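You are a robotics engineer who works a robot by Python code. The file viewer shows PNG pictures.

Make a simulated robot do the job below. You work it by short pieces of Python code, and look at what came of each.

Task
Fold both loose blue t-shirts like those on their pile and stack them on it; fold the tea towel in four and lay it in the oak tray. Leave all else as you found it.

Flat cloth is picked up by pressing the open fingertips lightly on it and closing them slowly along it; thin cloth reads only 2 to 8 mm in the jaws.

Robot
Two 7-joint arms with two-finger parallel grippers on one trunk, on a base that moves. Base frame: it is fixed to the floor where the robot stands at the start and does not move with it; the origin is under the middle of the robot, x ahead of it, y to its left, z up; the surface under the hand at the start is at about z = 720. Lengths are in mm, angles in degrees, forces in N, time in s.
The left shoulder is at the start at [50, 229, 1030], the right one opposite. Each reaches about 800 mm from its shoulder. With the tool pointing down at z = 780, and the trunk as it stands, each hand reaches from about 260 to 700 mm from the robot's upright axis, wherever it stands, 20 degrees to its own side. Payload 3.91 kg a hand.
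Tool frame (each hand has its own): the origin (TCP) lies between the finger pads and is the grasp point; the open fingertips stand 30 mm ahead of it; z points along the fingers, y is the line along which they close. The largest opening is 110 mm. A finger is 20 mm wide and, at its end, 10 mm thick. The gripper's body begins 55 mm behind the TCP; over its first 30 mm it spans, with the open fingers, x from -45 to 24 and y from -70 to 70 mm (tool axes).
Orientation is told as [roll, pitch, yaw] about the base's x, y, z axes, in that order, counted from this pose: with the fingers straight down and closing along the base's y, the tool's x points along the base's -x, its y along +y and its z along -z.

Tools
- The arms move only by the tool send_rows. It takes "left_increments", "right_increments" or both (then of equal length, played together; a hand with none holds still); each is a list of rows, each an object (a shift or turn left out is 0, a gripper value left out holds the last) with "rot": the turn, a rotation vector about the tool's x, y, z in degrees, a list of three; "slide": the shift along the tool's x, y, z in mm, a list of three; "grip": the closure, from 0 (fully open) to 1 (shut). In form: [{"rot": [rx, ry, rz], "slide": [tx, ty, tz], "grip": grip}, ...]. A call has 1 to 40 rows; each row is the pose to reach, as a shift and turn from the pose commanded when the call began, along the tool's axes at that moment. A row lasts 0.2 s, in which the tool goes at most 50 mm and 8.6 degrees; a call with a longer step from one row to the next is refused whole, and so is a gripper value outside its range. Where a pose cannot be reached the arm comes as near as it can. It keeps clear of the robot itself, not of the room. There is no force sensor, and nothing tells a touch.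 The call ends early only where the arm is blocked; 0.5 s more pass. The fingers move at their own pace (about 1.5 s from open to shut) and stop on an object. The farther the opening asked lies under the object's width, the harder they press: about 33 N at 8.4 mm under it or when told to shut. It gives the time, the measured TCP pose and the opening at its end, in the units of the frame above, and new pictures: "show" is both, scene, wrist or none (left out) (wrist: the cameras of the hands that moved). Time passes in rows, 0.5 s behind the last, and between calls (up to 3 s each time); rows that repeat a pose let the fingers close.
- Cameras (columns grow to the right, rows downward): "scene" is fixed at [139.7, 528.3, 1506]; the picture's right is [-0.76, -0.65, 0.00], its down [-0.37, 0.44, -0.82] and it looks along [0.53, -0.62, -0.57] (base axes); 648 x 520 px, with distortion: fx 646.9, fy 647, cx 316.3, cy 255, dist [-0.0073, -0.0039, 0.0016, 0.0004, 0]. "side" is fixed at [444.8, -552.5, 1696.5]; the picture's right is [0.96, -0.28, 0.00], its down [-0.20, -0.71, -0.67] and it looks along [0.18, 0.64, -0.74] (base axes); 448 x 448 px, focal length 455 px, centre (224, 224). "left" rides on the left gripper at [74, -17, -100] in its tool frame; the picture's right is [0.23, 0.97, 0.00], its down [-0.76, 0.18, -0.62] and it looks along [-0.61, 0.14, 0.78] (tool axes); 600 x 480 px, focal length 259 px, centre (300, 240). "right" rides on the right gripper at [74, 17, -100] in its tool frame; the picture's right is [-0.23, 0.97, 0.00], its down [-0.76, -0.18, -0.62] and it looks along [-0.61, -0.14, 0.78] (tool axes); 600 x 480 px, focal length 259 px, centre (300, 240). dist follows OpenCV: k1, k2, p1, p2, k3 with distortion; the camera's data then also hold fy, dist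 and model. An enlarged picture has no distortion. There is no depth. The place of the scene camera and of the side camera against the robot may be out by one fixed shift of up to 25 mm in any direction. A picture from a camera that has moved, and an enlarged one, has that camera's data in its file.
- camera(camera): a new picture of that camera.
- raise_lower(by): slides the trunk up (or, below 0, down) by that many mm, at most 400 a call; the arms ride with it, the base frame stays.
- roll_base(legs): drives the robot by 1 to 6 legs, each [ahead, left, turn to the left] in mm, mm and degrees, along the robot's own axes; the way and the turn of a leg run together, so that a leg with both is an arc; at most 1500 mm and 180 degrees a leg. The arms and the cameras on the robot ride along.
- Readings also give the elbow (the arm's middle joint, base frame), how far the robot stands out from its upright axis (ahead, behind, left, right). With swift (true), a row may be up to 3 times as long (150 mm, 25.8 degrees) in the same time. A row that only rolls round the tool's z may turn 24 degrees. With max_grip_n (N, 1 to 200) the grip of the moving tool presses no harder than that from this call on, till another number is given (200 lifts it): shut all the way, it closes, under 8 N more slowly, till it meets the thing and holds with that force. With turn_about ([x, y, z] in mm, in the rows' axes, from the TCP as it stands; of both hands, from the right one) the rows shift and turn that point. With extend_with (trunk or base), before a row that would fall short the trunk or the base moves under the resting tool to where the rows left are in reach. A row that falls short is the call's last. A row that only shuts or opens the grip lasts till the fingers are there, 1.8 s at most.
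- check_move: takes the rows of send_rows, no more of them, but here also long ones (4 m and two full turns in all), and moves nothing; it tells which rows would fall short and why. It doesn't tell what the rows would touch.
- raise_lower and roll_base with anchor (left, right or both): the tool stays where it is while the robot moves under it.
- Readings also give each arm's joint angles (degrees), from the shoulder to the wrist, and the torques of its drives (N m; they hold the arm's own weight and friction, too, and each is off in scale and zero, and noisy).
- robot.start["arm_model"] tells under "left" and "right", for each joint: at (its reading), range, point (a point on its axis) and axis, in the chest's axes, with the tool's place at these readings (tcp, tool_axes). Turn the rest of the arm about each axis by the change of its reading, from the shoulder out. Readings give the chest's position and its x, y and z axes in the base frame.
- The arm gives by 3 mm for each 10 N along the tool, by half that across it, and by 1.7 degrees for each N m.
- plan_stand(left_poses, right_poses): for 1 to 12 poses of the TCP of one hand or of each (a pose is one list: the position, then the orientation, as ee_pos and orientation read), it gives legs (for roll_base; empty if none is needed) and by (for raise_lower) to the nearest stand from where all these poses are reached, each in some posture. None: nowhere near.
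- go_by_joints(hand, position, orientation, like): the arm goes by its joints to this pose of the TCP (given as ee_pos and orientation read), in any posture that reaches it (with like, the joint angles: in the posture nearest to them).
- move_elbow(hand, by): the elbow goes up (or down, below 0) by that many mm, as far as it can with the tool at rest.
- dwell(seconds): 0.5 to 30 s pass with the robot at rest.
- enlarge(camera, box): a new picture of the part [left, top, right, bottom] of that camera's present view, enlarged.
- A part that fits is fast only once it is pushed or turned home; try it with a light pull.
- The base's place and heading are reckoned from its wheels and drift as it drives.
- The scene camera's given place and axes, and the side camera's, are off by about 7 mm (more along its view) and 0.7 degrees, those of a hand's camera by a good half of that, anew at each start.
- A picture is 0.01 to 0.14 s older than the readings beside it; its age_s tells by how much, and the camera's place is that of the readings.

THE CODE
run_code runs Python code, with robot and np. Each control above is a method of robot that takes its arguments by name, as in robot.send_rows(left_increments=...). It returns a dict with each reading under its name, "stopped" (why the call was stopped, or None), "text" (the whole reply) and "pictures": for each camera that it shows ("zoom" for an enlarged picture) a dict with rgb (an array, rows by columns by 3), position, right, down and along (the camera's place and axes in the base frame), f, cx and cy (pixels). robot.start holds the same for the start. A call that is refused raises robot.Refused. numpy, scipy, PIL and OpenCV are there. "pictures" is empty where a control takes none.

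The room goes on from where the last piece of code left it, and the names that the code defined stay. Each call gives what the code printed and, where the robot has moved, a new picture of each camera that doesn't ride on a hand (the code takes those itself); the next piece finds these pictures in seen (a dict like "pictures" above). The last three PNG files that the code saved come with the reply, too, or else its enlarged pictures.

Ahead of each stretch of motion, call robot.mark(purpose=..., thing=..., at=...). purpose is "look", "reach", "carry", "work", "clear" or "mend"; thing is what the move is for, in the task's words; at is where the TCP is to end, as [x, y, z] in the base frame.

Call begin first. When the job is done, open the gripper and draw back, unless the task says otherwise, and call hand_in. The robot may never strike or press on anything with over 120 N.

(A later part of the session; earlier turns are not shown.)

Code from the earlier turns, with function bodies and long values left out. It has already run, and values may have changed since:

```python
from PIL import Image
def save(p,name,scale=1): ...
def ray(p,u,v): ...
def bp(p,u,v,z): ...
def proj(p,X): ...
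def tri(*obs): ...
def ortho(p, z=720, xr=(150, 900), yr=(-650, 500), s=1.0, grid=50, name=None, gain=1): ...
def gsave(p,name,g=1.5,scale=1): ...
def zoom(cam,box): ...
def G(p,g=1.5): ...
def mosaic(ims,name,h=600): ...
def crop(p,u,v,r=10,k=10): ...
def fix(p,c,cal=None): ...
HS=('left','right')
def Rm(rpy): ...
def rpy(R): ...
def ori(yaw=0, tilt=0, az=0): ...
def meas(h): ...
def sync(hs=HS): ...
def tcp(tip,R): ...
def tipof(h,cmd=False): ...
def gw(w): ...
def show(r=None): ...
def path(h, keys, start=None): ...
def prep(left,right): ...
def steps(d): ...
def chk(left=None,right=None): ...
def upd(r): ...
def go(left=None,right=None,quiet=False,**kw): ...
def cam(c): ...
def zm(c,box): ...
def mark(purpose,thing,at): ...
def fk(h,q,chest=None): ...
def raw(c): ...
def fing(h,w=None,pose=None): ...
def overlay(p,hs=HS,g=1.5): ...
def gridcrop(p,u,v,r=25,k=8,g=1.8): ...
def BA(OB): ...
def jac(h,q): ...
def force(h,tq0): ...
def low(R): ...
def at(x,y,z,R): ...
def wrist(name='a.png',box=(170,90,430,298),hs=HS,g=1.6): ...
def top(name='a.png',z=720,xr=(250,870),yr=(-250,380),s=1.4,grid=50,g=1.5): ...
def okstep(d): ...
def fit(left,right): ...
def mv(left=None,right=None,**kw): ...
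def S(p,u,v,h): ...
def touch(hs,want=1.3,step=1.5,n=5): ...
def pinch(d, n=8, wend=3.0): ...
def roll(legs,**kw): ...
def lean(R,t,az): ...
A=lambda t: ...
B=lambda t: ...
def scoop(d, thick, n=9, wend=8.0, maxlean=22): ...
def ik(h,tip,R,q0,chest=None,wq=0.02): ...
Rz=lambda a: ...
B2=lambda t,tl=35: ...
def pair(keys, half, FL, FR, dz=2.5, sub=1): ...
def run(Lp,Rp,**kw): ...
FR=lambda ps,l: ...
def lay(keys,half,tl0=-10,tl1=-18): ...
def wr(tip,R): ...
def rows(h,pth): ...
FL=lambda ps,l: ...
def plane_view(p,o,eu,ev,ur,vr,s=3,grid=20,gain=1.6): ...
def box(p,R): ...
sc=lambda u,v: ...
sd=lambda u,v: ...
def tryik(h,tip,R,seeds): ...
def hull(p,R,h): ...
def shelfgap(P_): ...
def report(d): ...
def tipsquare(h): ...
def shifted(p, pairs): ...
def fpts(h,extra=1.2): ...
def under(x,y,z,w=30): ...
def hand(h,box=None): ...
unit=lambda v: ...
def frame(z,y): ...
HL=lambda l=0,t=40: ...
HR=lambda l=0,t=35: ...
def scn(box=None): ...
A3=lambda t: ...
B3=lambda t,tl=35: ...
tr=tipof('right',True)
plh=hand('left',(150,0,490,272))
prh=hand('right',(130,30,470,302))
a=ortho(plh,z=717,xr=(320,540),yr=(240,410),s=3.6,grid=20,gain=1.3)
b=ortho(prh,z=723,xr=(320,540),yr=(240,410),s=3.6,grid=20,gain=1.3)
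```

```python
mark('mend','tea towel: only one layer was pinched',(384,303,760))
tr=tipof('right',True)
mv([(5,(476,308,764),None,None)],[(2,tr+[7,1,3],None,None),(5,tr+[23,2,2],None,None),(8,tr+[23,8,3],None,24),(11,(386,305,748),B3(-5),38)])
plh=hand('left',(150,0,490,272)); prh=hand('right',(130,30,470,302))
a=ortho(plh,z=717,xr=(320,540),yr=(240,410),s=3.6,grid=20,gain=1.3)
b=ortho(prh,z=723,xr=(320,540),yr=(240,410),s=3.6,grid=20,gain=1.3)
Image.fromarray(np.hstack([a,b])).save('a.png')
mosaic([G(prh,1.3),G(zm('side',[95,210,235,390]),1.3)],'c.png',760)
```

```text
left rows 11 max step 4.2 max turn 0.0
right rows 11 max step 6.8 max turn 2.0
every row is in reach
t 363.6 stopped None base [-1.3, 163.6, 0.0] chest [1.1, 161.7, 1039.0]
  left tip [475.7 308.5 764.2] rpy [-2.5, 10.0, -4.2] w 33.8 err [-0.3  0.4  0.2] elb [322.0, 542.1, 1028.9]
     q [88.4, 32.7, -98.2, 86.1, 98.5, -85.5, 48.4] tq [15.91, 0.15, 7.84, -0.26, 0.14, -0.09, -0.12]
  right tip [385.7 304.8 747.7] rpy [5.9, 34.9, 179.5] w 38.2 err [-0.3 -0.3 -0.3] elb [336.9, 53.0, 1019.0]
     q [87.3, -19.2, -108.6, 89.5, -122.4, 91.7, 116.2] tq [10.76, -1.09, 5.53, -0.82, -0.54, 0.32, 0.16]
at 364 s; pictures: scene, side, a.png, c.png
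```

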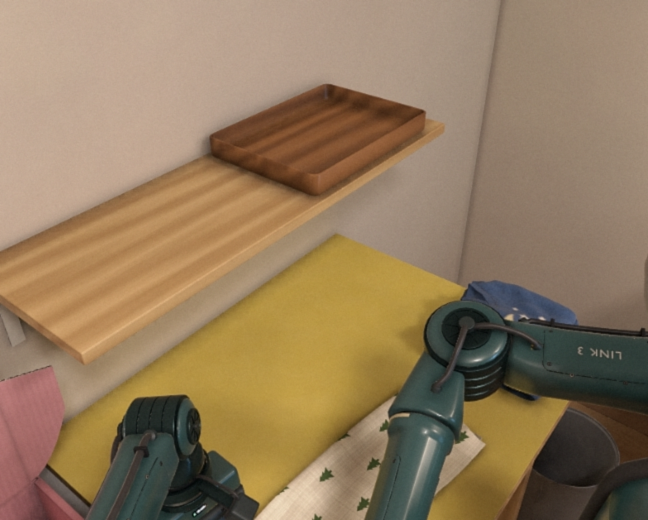

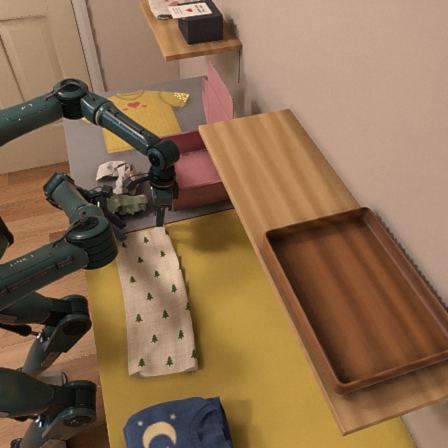

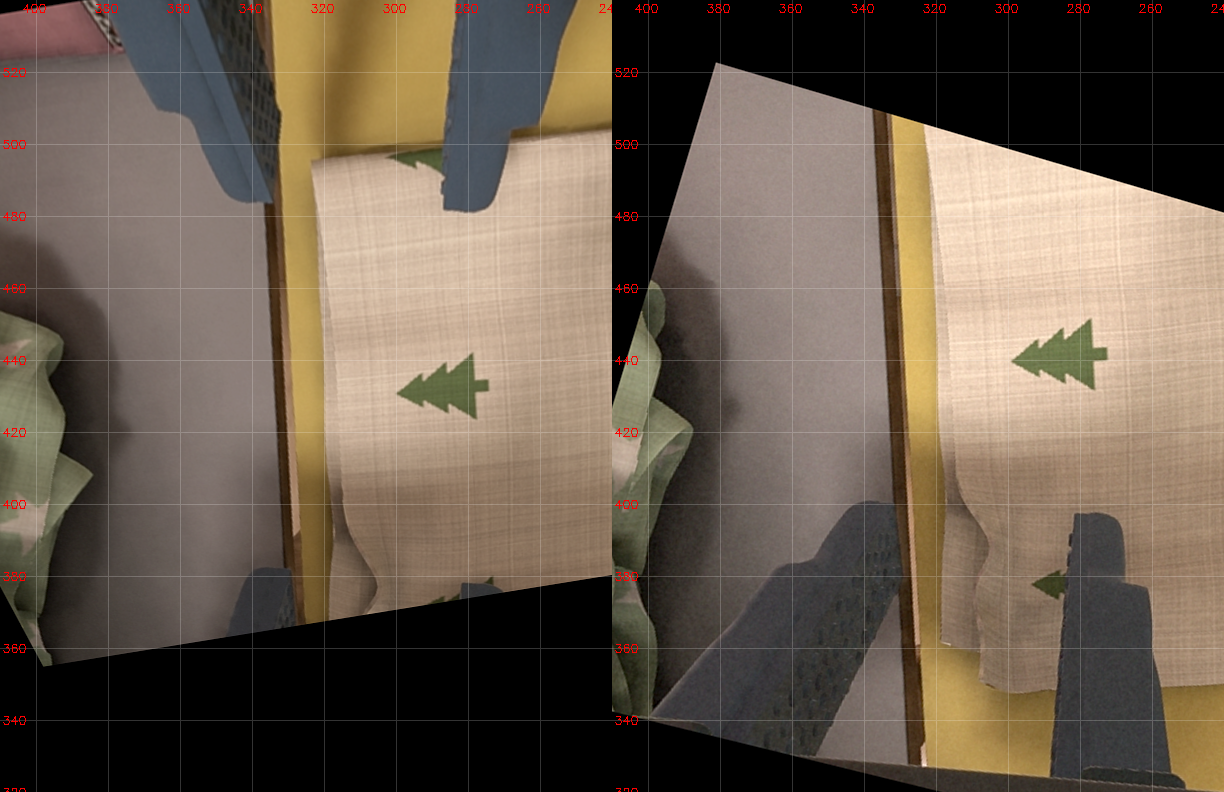

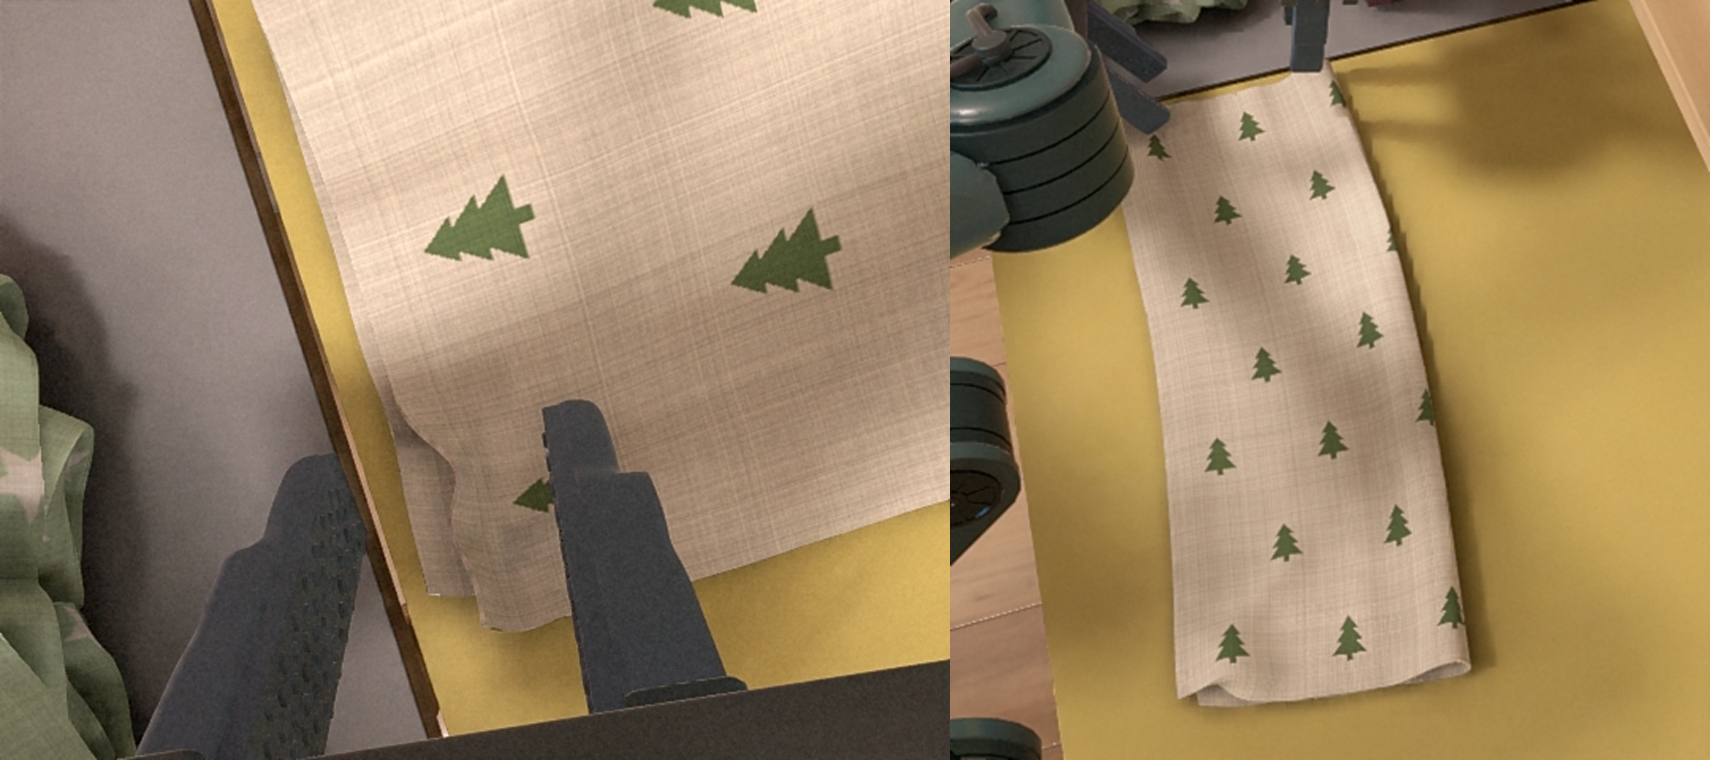

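```python
mark('reach','left end of the halved tea towel',(463,307,748))
A4=lambda t:lean(ori(1,-8),t,90); B4=lambda t:lean(ori(-181,35,-1),t,90)
RLg=A4(-5); RRg=B4(-5)
hl=hull(tcp(at(463,307,717,RLg),RLg),RLg,'left'); print('left body max x',hl[:12,0].max().round())
mv([(2,(464,307,740),RLg,36),(4,at(463,307,717.5,RLg),None,36)],[(2,(387,303.5,738),RRg,38),(4,at(387,303.5,722,RRg),None,38)],quiet=True)
touch(HS,want=1.6)
show()
wrist('c.png',box=(170,110,430,318),g=1.3)
```

```text
left body max x 525.0
left rows 4 max step 16.3 max turn 2.9
right rows 4 max step 6.6 max turn 1.5
every row is in reach
touch left [462.8 307.2 718.7] defl [-0.2  0.2  1.9]
touch right [386.6 303.7 727.5] defl [-0.4  0.2  2.4]
t 365.4 stopped None base [-1.3, 163.6, 0.0] chest [0.6, 161.7, 1039.1]
  left tip [462.8 307.2 718.7] rpy [-4.5, 8.0, 0.4] w 35.9 err [-0.3  0.   1.9] elb [313.0, 555.1, 1005.0]
     q [83.3, 35.5, -99.2, 90.2, 93.7, -77.8, 54.4] tq [13.36, -0.38, 7.22, -0.34, -0.22, 0.63, -0.26]
  right tip [386.6 303.7 727.5] rpy [5.9, 35.1, -177.9] w 38.2 err [-0.5  0.3  2.3] elb [336.9, 50.1, 1010.0]
     q [85.7, -18.8, -111.4, 89.5, -125.0, 88.7, 115.5] tq [8.69, -1.67, 3.95, -0.92, -0.14, 0.05, 0.12]
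at 365 s; pictures: scene, side, c.png
```

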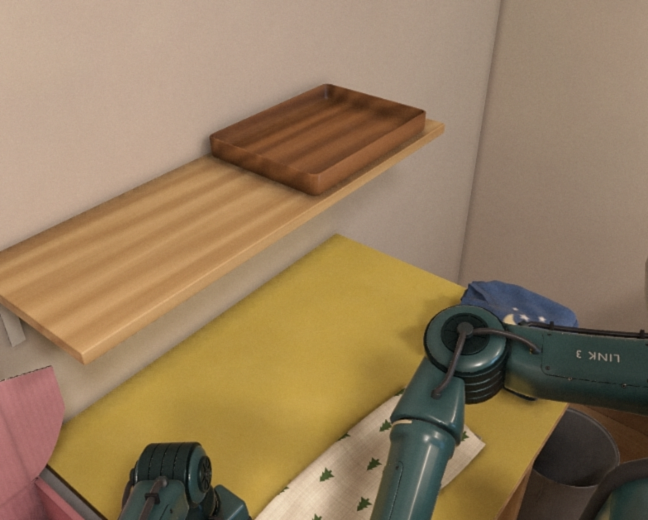

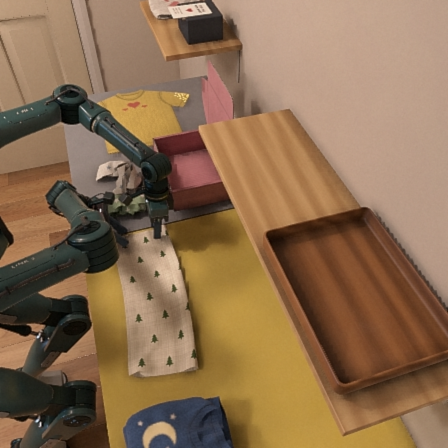

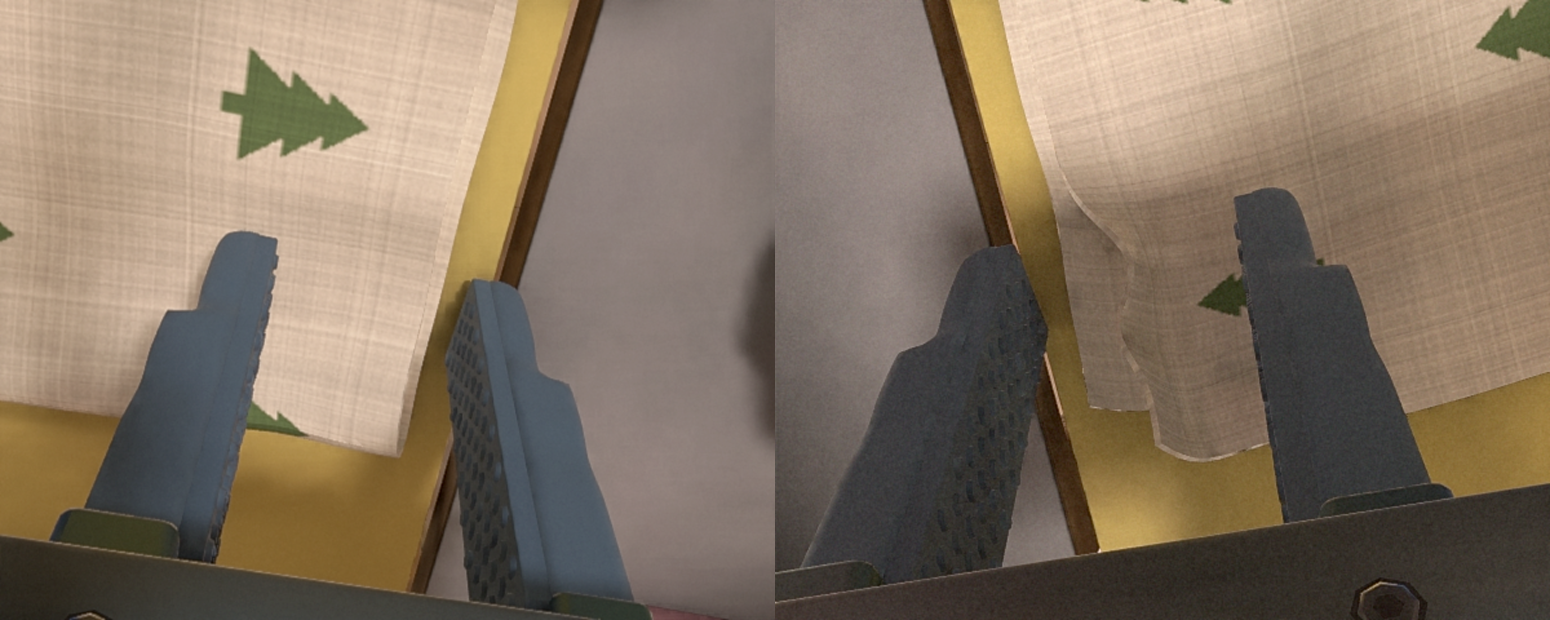

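```python
scoop({'left':-90,'right':-90},3.8,n=9,wend=4.,maxlean=15)
wrist('c.png',box=(200,110,400,270),g=1.3)
```

```text
left rows 12 max step 1.7 max turn 3.1
right rows 12 max step 1.9 max turn 3.0
every row is in reach
t 368.6 stopped None base [-1.3, 163.6, 0.0] chest [0.5, 162.0, 1039.1]
  left tip [463.  290.5 721.1] rpy [-15.1, 7.8, -1.4] w 2.6 err [-0.4 -0.6  3.3] elb [301.0, 570.0, 991.8]
     q [79.7, 38.7, -94.9, 90.6, 97.9, -72.2, 48.5] tq [12.3, 0.78, 6.0, 0.34, -0.09, 0.02, -0.11]
  right tip [386.3 288.3 728.3] rpy [17.6, 34.1, -170.8] w 3.1 err [-0.5  1.5  2.1] elb [330.8, 64.8, 1013.0]
     q [86.3, -21.8, -112.9, 86.0, -120.6, 94.0, 109.7] tq [9.04, 0.45, 2.86, -0.85, 0.42, 0.91, 0.09]
at 369 s; pictures: scene, side, c.png
```

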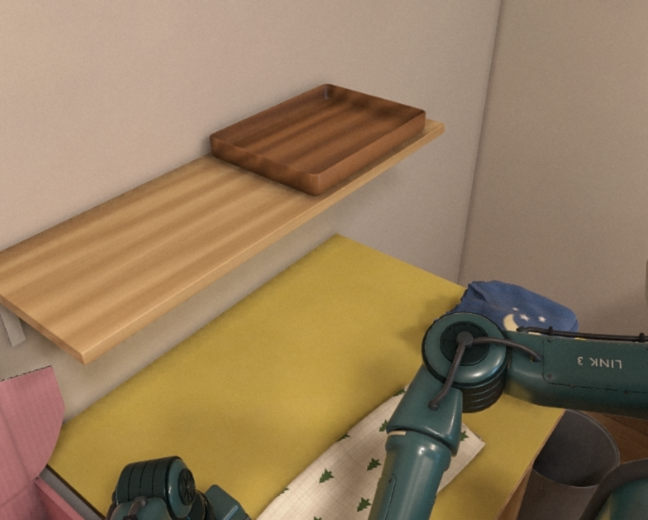

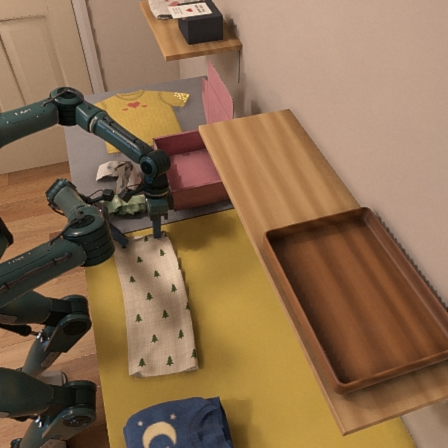

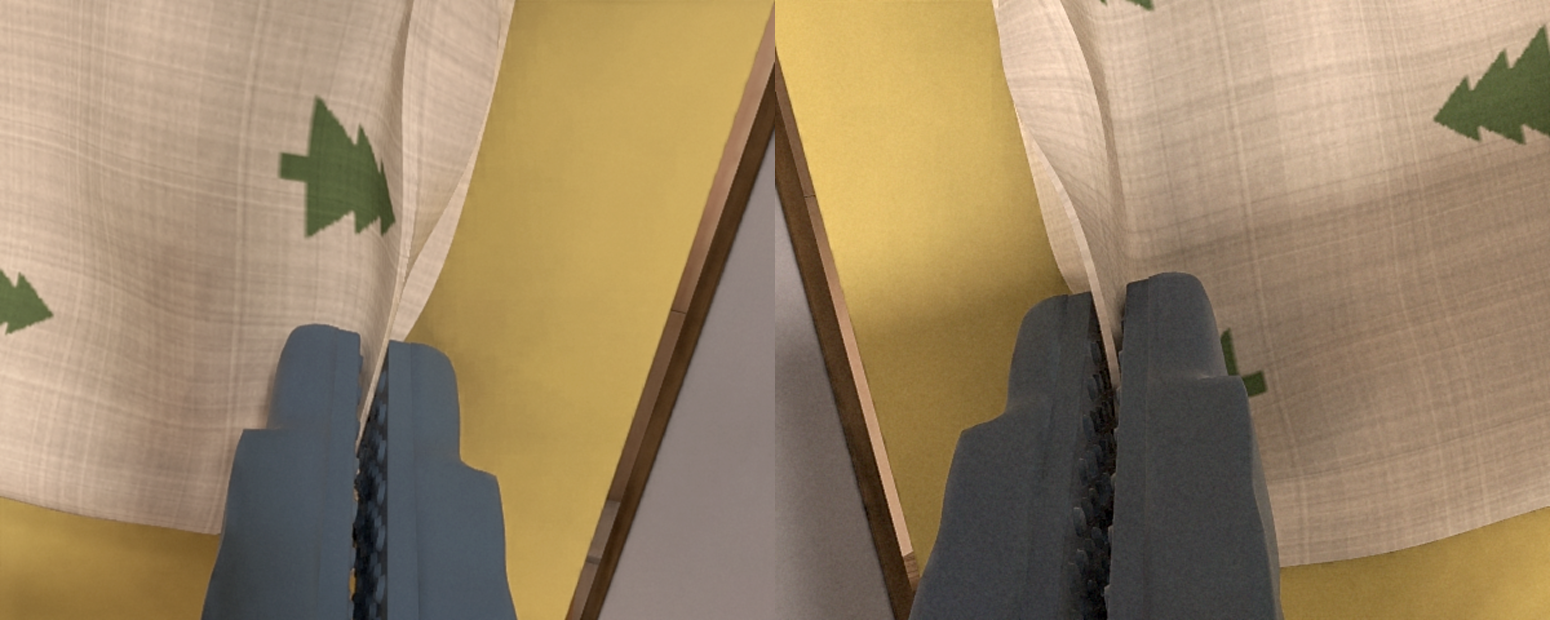

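```python
mark('work','tea towel: second fold, left end onto right end',(453,-72,762))
mv([(2,(463,285,738),A4(-14),None),(5,(463,258,772),A4(-11),None)],[(2,(386,282,745),B4(-14),None),(5,(385.5,256,779),B4(-11),None)])
mosaic([G(hand('left'),1.3),G(hand('right'),1.3)],'c.png',600)
mosaic([G(zm('side',[95,200,215,300]),1.3)],'b.png',640)
```

```text
left rows 5 max step 18.9 max turn 1.1
right rows 5 max step 18.8 max turn 1.1
every row is in reach
t 370.1 stopped None base [-1.3, 163.6, 0.0] chest [1.0, 161.9, 1038.3]
  left tip [462.1 258.1 772.5] rpy [-11.2, 8.1, -0.5] w 2.6 err [-0.9  0.2  0.4] elb [320.1, 544.0, 1021.1]
     q [86.7, 33.3, -94.7, 91.6, 99.9, -78.4, 56.9] tq [15.19, 0.66, 8.47, 0.1, 0.13, 0.22, -0.18]
  right tip [385.6 256.  779.6] rpy [13.5, 34.6, -173.3] w 3.1 err [0.  0.  0.5] elb [348.9, 21.1, 1046.0]
     q [92.5, -12.9, -106.7, 99.7, -118.7, 96.7, 112.6] tq [10.66, -0.66, 5.28, -1.09, -0.35, 0.52, 0.14]
at 370 s; pictures: scene, side, c.png, b.png
```

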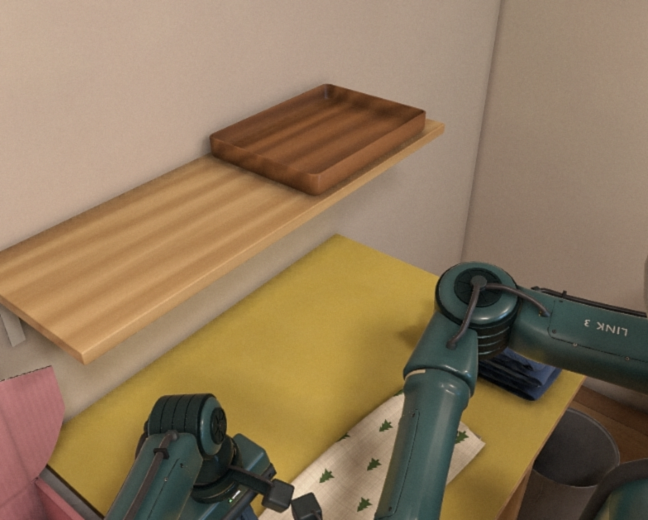

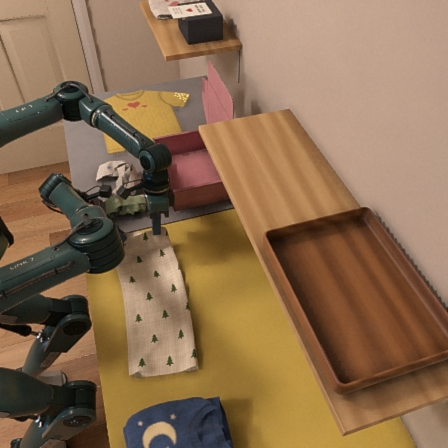

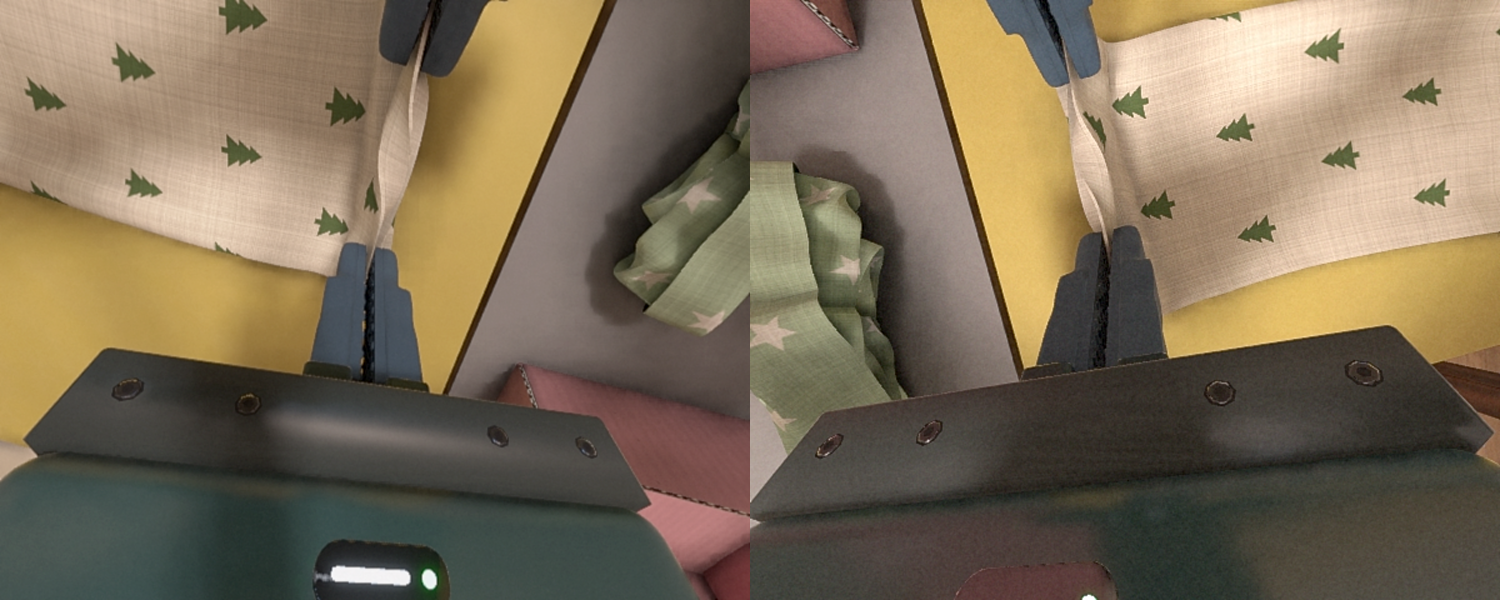

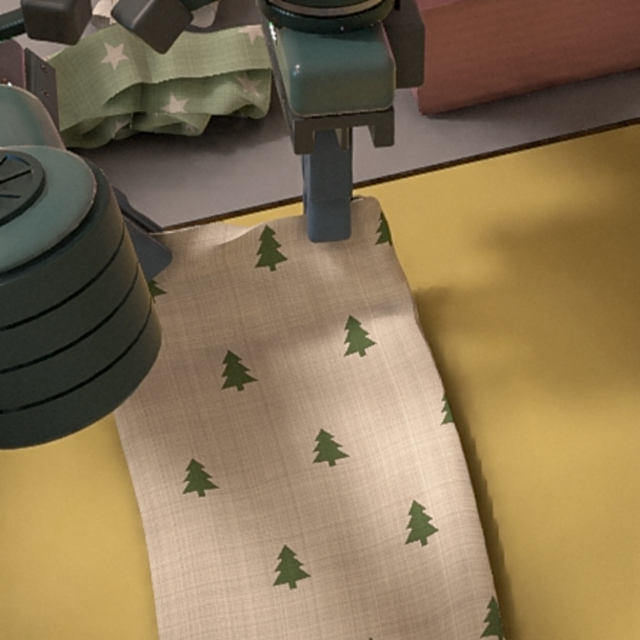

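```python
mv([(4,(464,190,832),A4(-6),None),(8,(464,125,880),A4(0),None)],[(4,(386.5,190,839),B4(-6),None),(8,(386.5,125,887),B4(0),None)],quiet=True)
before={h:tipof(h) for h in HS}
r=roll([[0,-160,0]],anchor='both')
print({h:(tipof(h)-before[h]).round(1) for h in HS}); print(r['text'][:300])
top('a.png',z=722,xr=(280,620),yr=(-220,360),s=1.55)
mosaic([G(hand('left'),1.3),G(hand('right'),1.3)],'c.png',600)
```

```text
left rows 8 max step 30.5 max turn 1.7
right rows 8 max step 29.9 max turn 1.7
every row is in reach
t 376.0 stopped None base [-0.8, -2.7, 0.4] chest [1.1, -1.6, 1037.6]
  left tip [462.7 124.8 880.1] rpy [0.1, 7.9, 1.3] w 2.6 err [0. 0. 0.] elb [320.9, 370.9, 1083.0]
     q [99.7, 30.9, -92.6, 90.1, 105.1, -96.3, 60.7] tq [15.4, 0.11, 7.97, -1.49, 0.09, -0.15, -0.17]
  right tip [385.8 124.  886.8] rpy [0.0, 35.2, 179.4] w 3.1 err [0. 0. 0.] elb [348.1, -160.2, 1102.0]
     q [102.4, -9.1, -93.0, 102.7, -111.6, 96.0, 112.1] tq [10.88, 1.37, 5.86, -1.64, -0.57, 0.22, 0.17]
stands out [540.0, 300.0, 440.0, 300.0]
{'left': array([-0.8, -1. , -0.7]), 'right': array([ 0.1, -1.7, -0.4])}
time: 376.0
left_ee_pos: [466.8, 124.8, 909.8]
left_orientation: [0.1, 7.9, 1.3]
left_width: 2.6
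left_joint angles: [99.7, 30.9, -92.6, 90.1, 105.1, -96.3, 60.7]
left_joint torques: [15.4, 0.11, 7.97, -1.49, 0.09, -0.15, -0.17]
left_elbow: [320.9, 370.9, 1083.0]
right_ee_pos: [368.5, 124.2, 911.3]
r
at 376 s; pictures: scene, side, a.png, c.png
```

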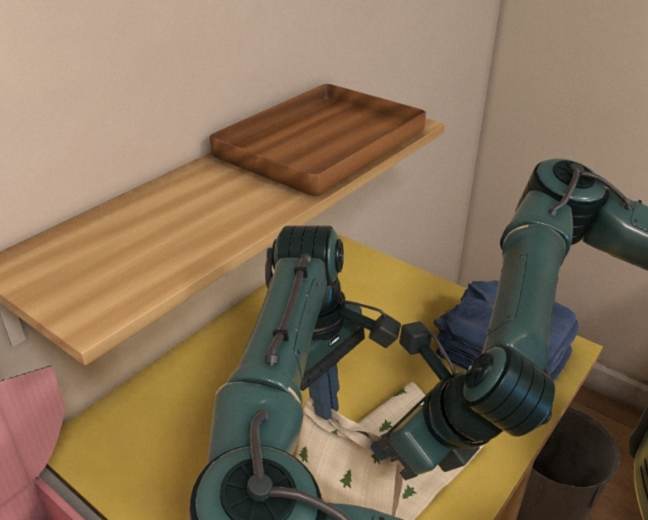

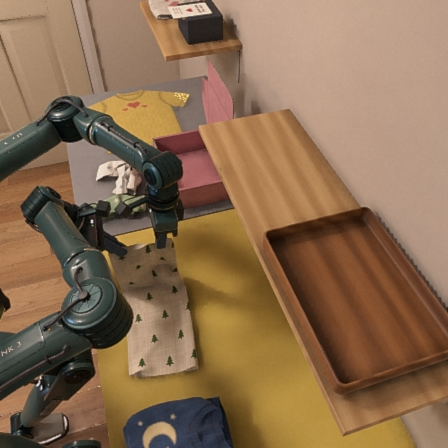

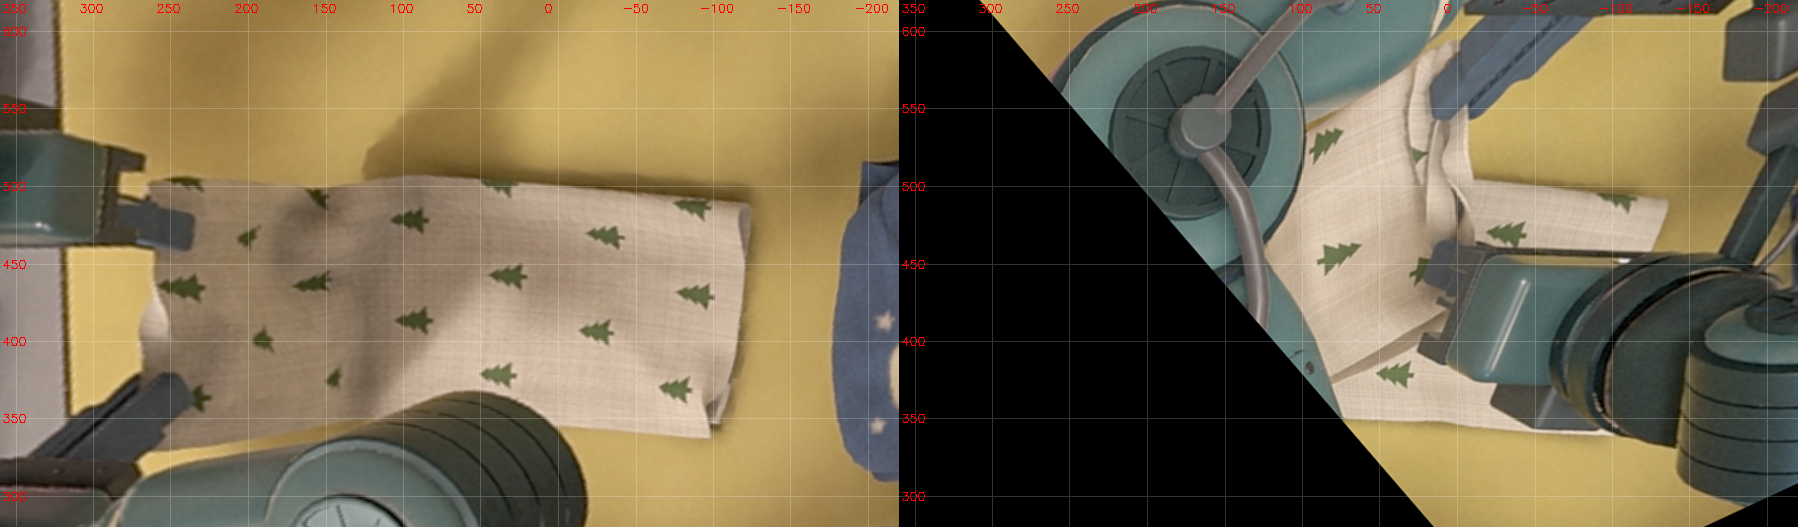

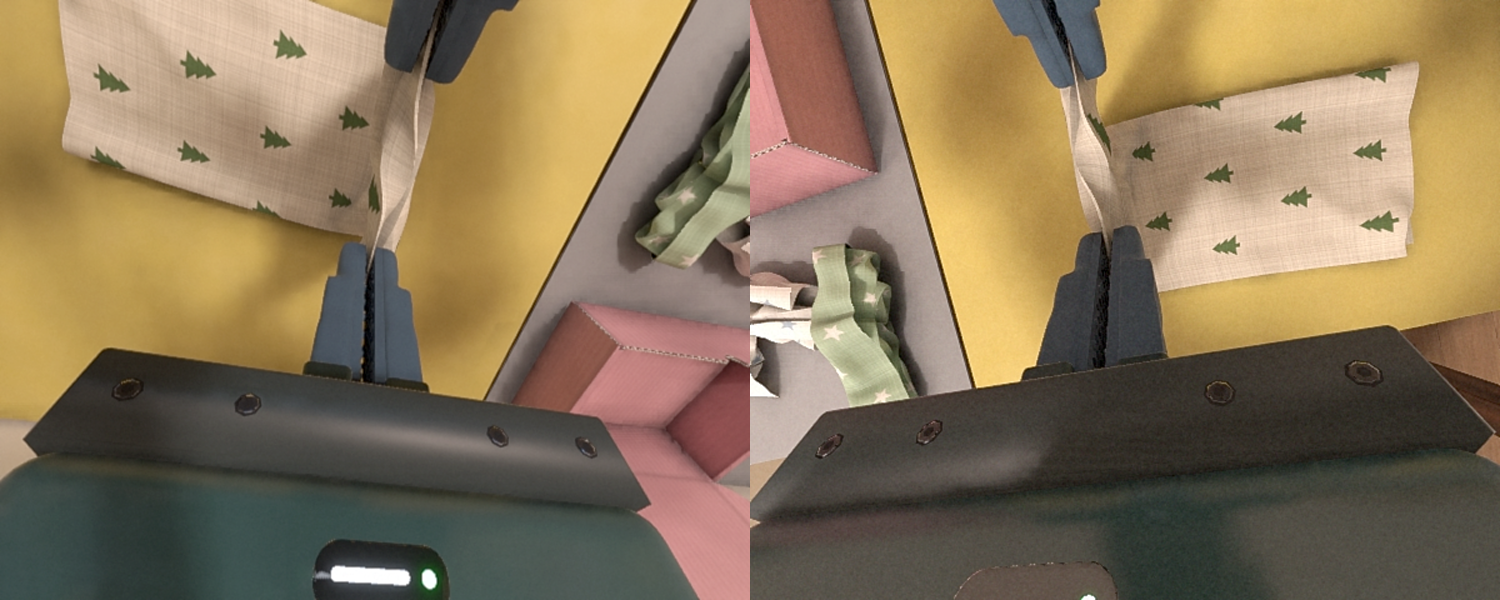

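```python
plh=hand('left',(20,0,320,240)); prh=hand('right',(280,20,580,260))
a=ortho(plh,z=718,xr=(310,540),yr=(-150,150),s=2.8,grid=20,gain=1.2)
b=ortho(prh,z=724,xr=(310,540),yr=(-150,150),s=2.8,grid=20,gain=1.2)
Image.fromarray(np.hstack([a,b])).save('a.png')
```

```text
at 376 s; pictures: a.png
```

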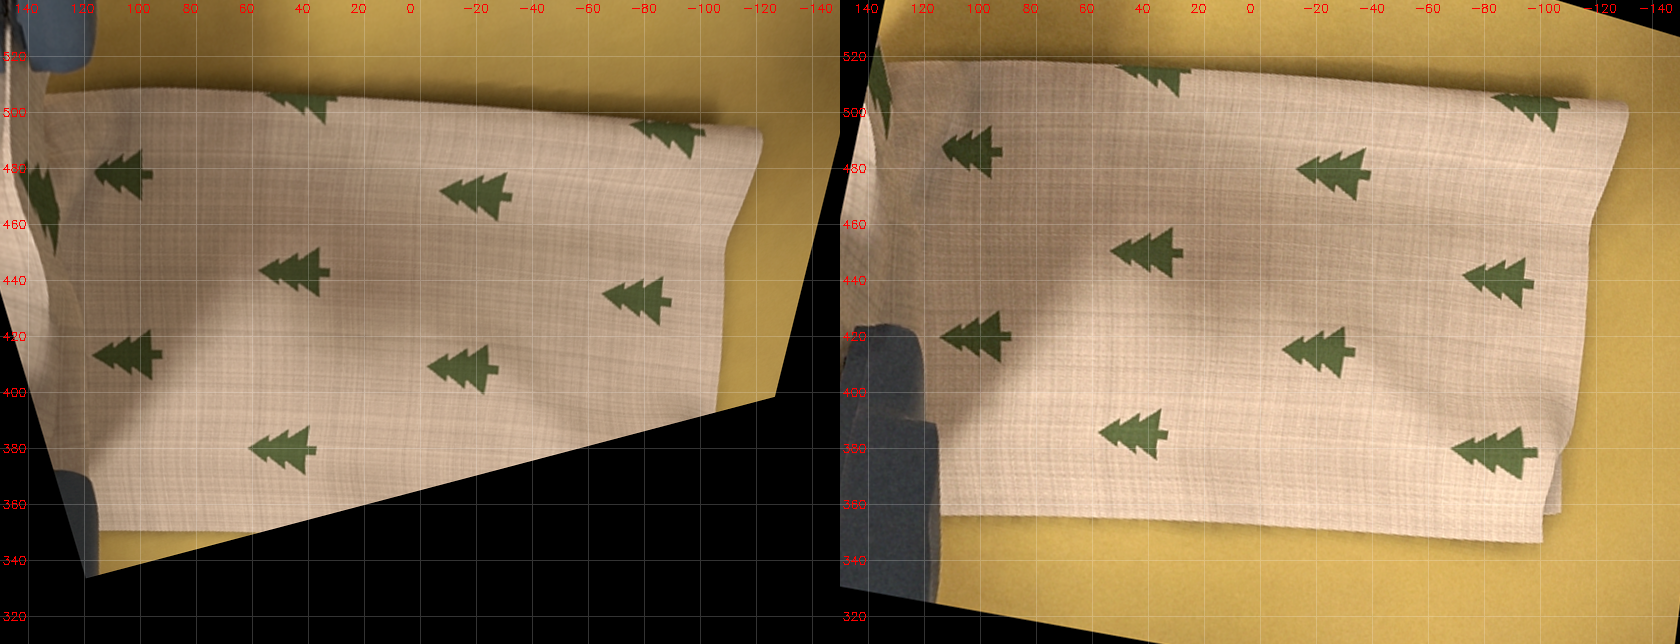

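```python
K=[(2,92,154,3),(5,38,108,9),(8,-12,64,14),(11,-56,29,18),(13,-78,13,20)]
L=[(n,(463-4*n/13,y,719+h_),A4(l),None) for n,y,h_,l in K]
Rr=[(n,(386-3*n/13,y+2*n/13,726+h_),B4(l),None) for n,y,h_,l in K]
mv(L,Rr)
top('a.png',z=724,xr=(280,620),yr=(-220,200),s=2.1)
mosaic([G(hand('left'),1.3),G(hand('right'),1.3)],'c.png',600)
```

```text
left rows 13 max step 26.3 max turn 2.1
right rows 13 max step 26.1 max turn 2.1
every row is in reach
t 379.0 stopped None base [-0.9, -2.7, 0.4] chest [1.1, -1.5, 1037.7]
  left tip [459.2 -78.  732.1] rpy [20.1, 7.3, 3.8] w 2.6 err [0.3 0.2 0.1] elb [326.8, 91.9, 1001.1]
     q [83.5, -22.8, -105.7, 37.5, 94.3, -98.5, 62.5] tq [16.0, -1.22, 4.29, -0.76, -0.23, -0.3, -0.09]
  right tip [382.4 -75.7 739.4] rpy [-23.9, 32.1, 165.9] w 3.1 err [-0.5  0.2  0.4] elb [298.1, -418.0, 1006.9]
     q [84.9, 40.7, -117.4, 137.4, -157.6, 68.1, 123.6] tq [9.16, -0.61, 4.57, 1.65, -0.54, 0.16, 0.16]
at 379 s; pictures: scene, side, a.png, c.png
```

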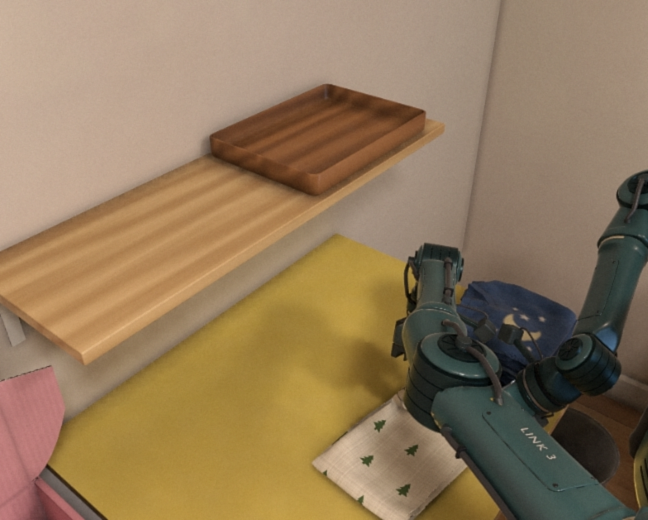

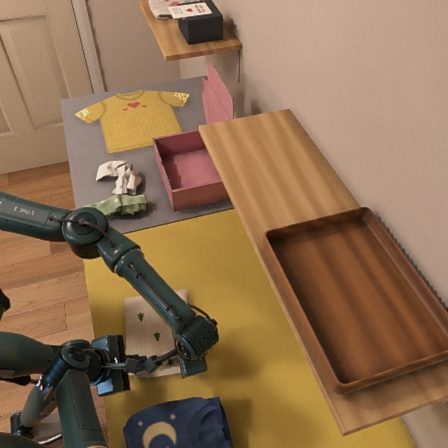

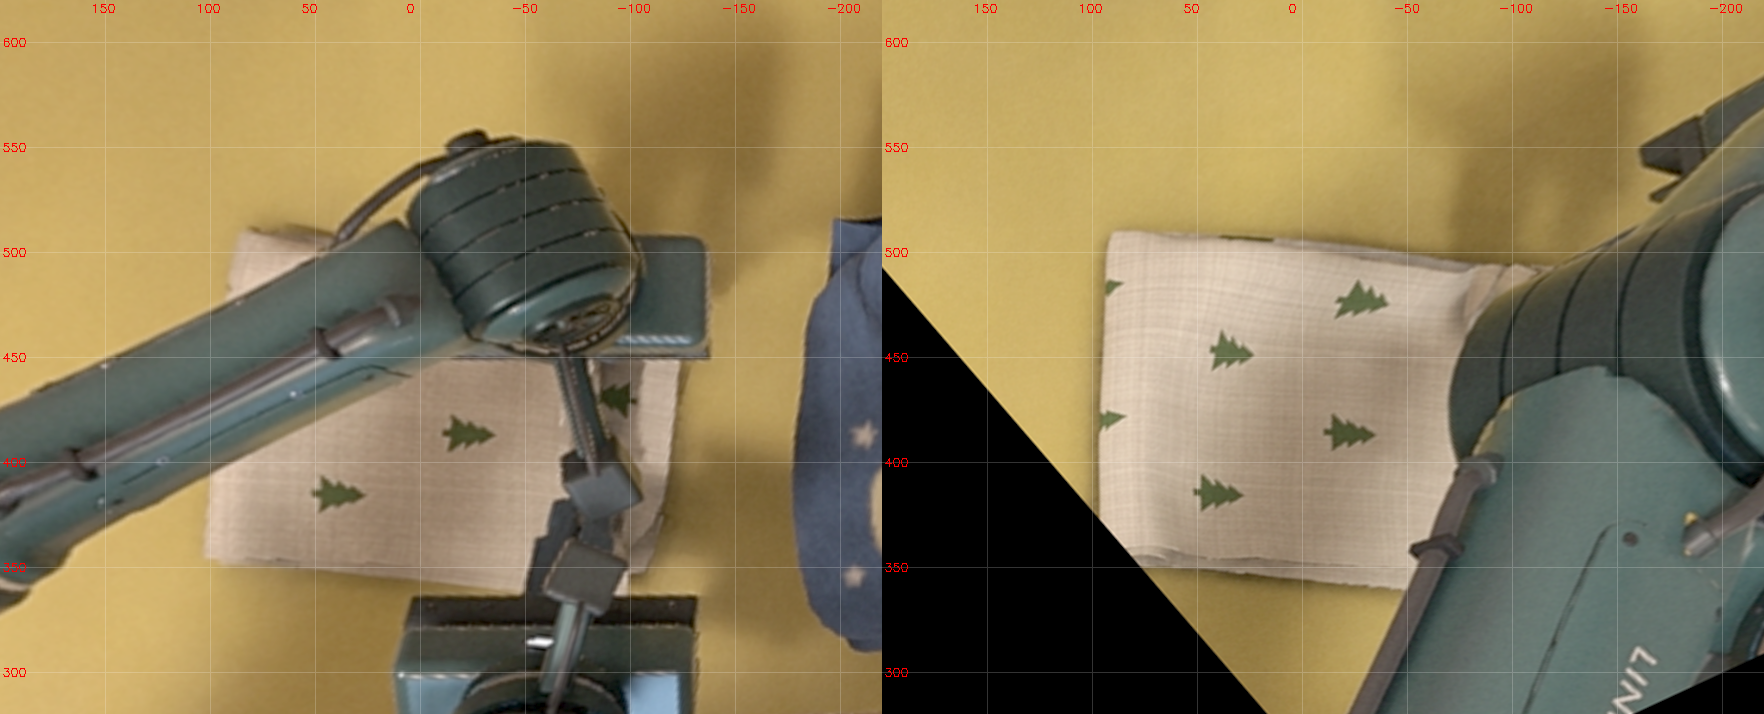

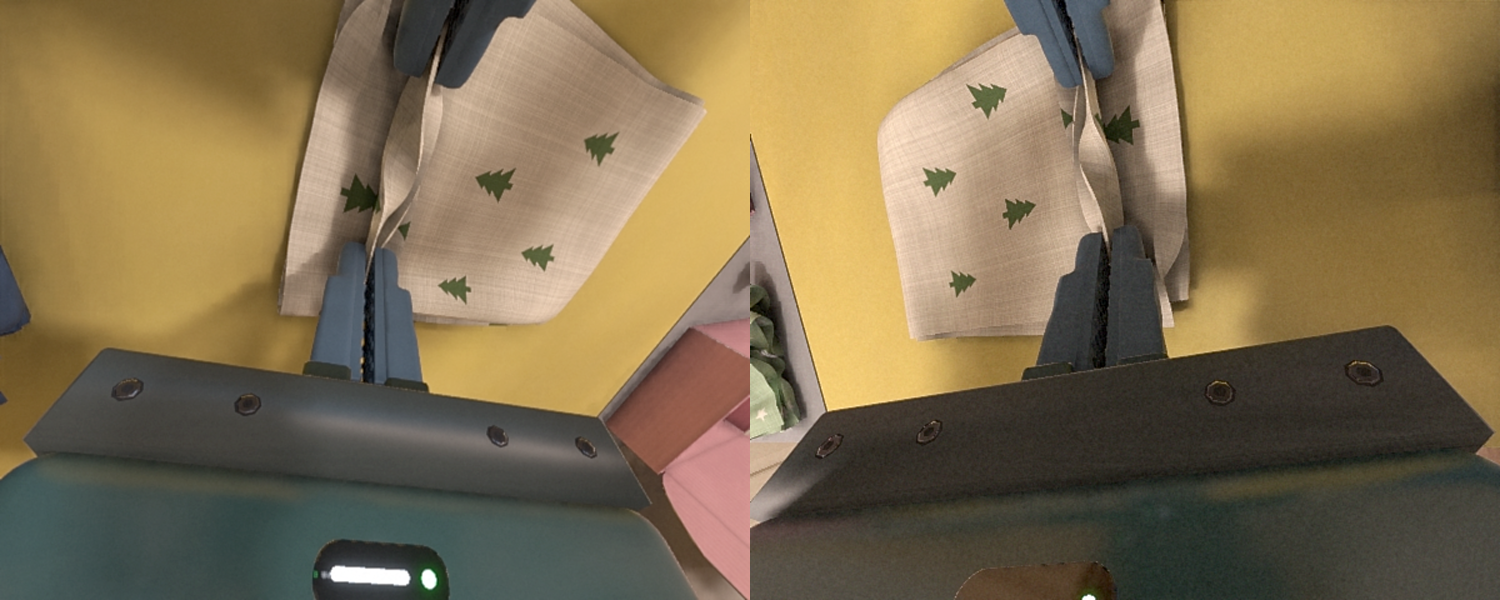

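```python
mark('clear','tea towel ends',(459,-100,790))
def hull2(p,R,h):
    ex=[[x,y,z] for x in(-78,-45) for y in(-25,25) for z in(-80,-125)]+[[x,y,z] for x in(-45,24) for y in(-35,35) for z in(-55,-85,-110)]
    return np.vstack([hull(p,R,h),p+np.array(ex)@R.T])
def gaps(d): print('gap',[int(np.linalg.norm(hull2(*a[:2],'left')[:,None]-hull2(*b[:2],'right')[None],axis=2).min()) for a,b in zip(d['left'],d['right'])])
CL=lambda l,ps=-4:Rz(ps)@lean(lean(ori(-90),12,-90),l,0)
CR=lambda l,ps=-4:Rz(ps)@lean(lean(ori(-90),10,90),l,0)
L=[(2,(459,-82,729),A4(19),None),(4,(459,-85,730),A4(16),16),(7,(459,-103,735),A4(8),18),(9,(459,-102,760),A4(4),26),(15,(440,30,785),lean(ori(-40),10,-130),38),(21,(372,76,772),CL(5),44),(23,(369,78,762),None,None)]
Rr=[(2,(382,-80,736),B4(19),None),(4,(382,-83,737),B4(16),16),(7,(382,-101,742),B4(8),18),(9,(382,-100,767),B4(4),26),(12,(372,-95,785),lean(ori(-172),30,0),32),(21,(359,-80,778),CR(5),44),(23,(358,-78,768),None,None)]
l_,r_=fit(L,Rr); d=prep(l_,r_)[0]; gaps(d); report(d); r=chk(l_,r_)
def pilegap(P_):
    e=np.maximum(np.maximum([320,-385,700]-P_,P_-[525,-195,818]),0); return np.linalg.norm(e,axis=1).min()
for h in HS: print(h,'pile gap',[int(pilegap(hull2(*a[:2],h))) for a in d[h]])
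```

```text
gap [7, 7, 7, 7, 7, 7, 6, 6, 6, 6, 6, 5, 5, 10, 19, 38, 35, 50, 61, 47, 35, 34, 41, 32, 32, 38, 37, 37, 37]
left shelf gap [93, 94, 94, 93, 93, 92, 91, 91, 90, 89, 87, 86, 86, 86, 86, 86, 86, 87, 88, 101, 117, 137, 159, 179, 198, 211, 214, 216, 217]
right shelf gap [276, 277, 277, 276, 275, 274, 273, 272, 271, 267, 263, 259, 254, 250, 246, 244, 241, 239, 238, 238, 239, 240, 242, 240, 237, 236, 236, 239, 241]
hands gap [7, 7, 7, 7, 7, 7, 6, 6, 6, 6, 6, 5, 5, 10, 19, 38, 35, 50, 61, 47, 35, 34, 45, 62, 70, 69, 69, 70, 69]
left rows 29 max step 27.2 max turn 8.2
right rows 29 max step 10.1 max turn 7.8
every row is in reach
left pile gap [10, 9, 8, 9, 11, 12, 10, 10, 10, 12, 16, 23, 32, 49, 71, 98, 125, 149, 166, 176, 187, 199, 209, 216, 222, 228, 230, 230, 229]
right pile gap [16, 15, 14, 15, 16, 16, 16, 13, 13, 16, 23, 33, 32, 35, 39, 35, 33, 35, 37, 40, 43, 46, 49, 53, 57, 56, 56, 52, 48]
at 379 s; pictures: scene, side
```

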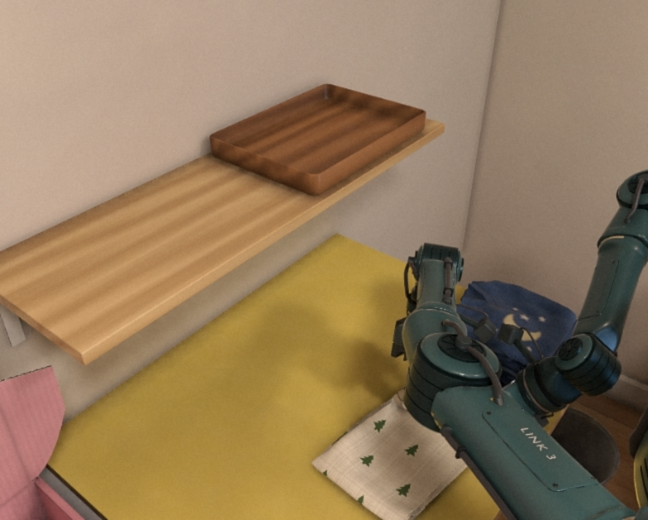

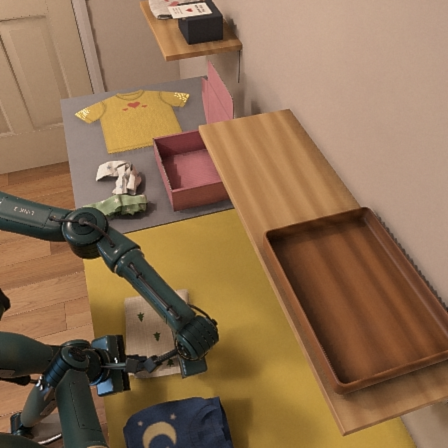

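```python
L[2]=(7,(462,-103,735),A4(8),18); L[3]=(9,(468,-102,760),A4(4),26)
Rr[2]=(7,(379,-101,742),B4(8),18); Rr[3]=(9,(374,-100,767),B4(4),26); Rr[4]=(12,(364,-95,785),lean(ori(-172),31,0),32)
l_,r_=fit(L,Rr); gaps(prep(l_,r_)[0])
mv(L,Rr)
plh=hand('left',(100,0,500,320)); prh=hand('right',(100,0,500,320))
a=ortho(plh,z=721,xr=(310,540),yr=(-150,150),s=2.8,grid=20,gain=1.2)
b=ortho(prh,z=727,xr=(310,540),yr=(-150,150),s=2.8,grid=20,gain=1.2)
Image.fromarray(np.hstack([a,b])).save('a.png')
mosaic([G(zm('scene',[290,360,510,520]),1.2),G(zm('side',[100,270,220,400]),1.2)],'b.png',680)
mosaic([G(plh,1.2),G(prh,1.2)],'c.png',620)
```

```text
gap [7, 7, 7, 7, 7, 7, 7, 8, 10, 13, 16, 19, 15, 12, 20, 47, 42, 53, 65, 50, 37, 34, 41, 33, 32, 38, 37, 37, 37]
left rows 29 max step 27.4 max turn 8.2
right rows 29 max step 10.2 max turn 7.8
every row is in reach
t 385.4 stopped None base [-0.8, -2.7, 0.4] chest [1.2, -1.6, 1037.6]
  left tip [368.8  78.1 762.1] rpy [5.0, -11.9, -94.9] w 43.7 err [-0.2  0.1  0.1] elb [295.0, 416.9, 1017.9]
     q [86.2, 40.8, -98.3, 122.9, 79.1, -69.9, -11.2] tq [12.07, 0.21, 7.66, 0.57, -0.08, 0.2, -0.1]
  right tip [358.1 -77.3 768.5] rpy [5.0, 10.1, -92.9] w 43.7 err [0.1 0.6 0.5] elb [311.1, -386.1, 1112.1]
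     q [108.3, 33.6, -120.8, 126.2, -95.7, 54.9, 5.2] tq [10.97, -0.49, 5.06, -0.86, -0.1, -0.07, 0.15]
at 385 s; pictures: scene, side, a.png, b.png, c.png
```

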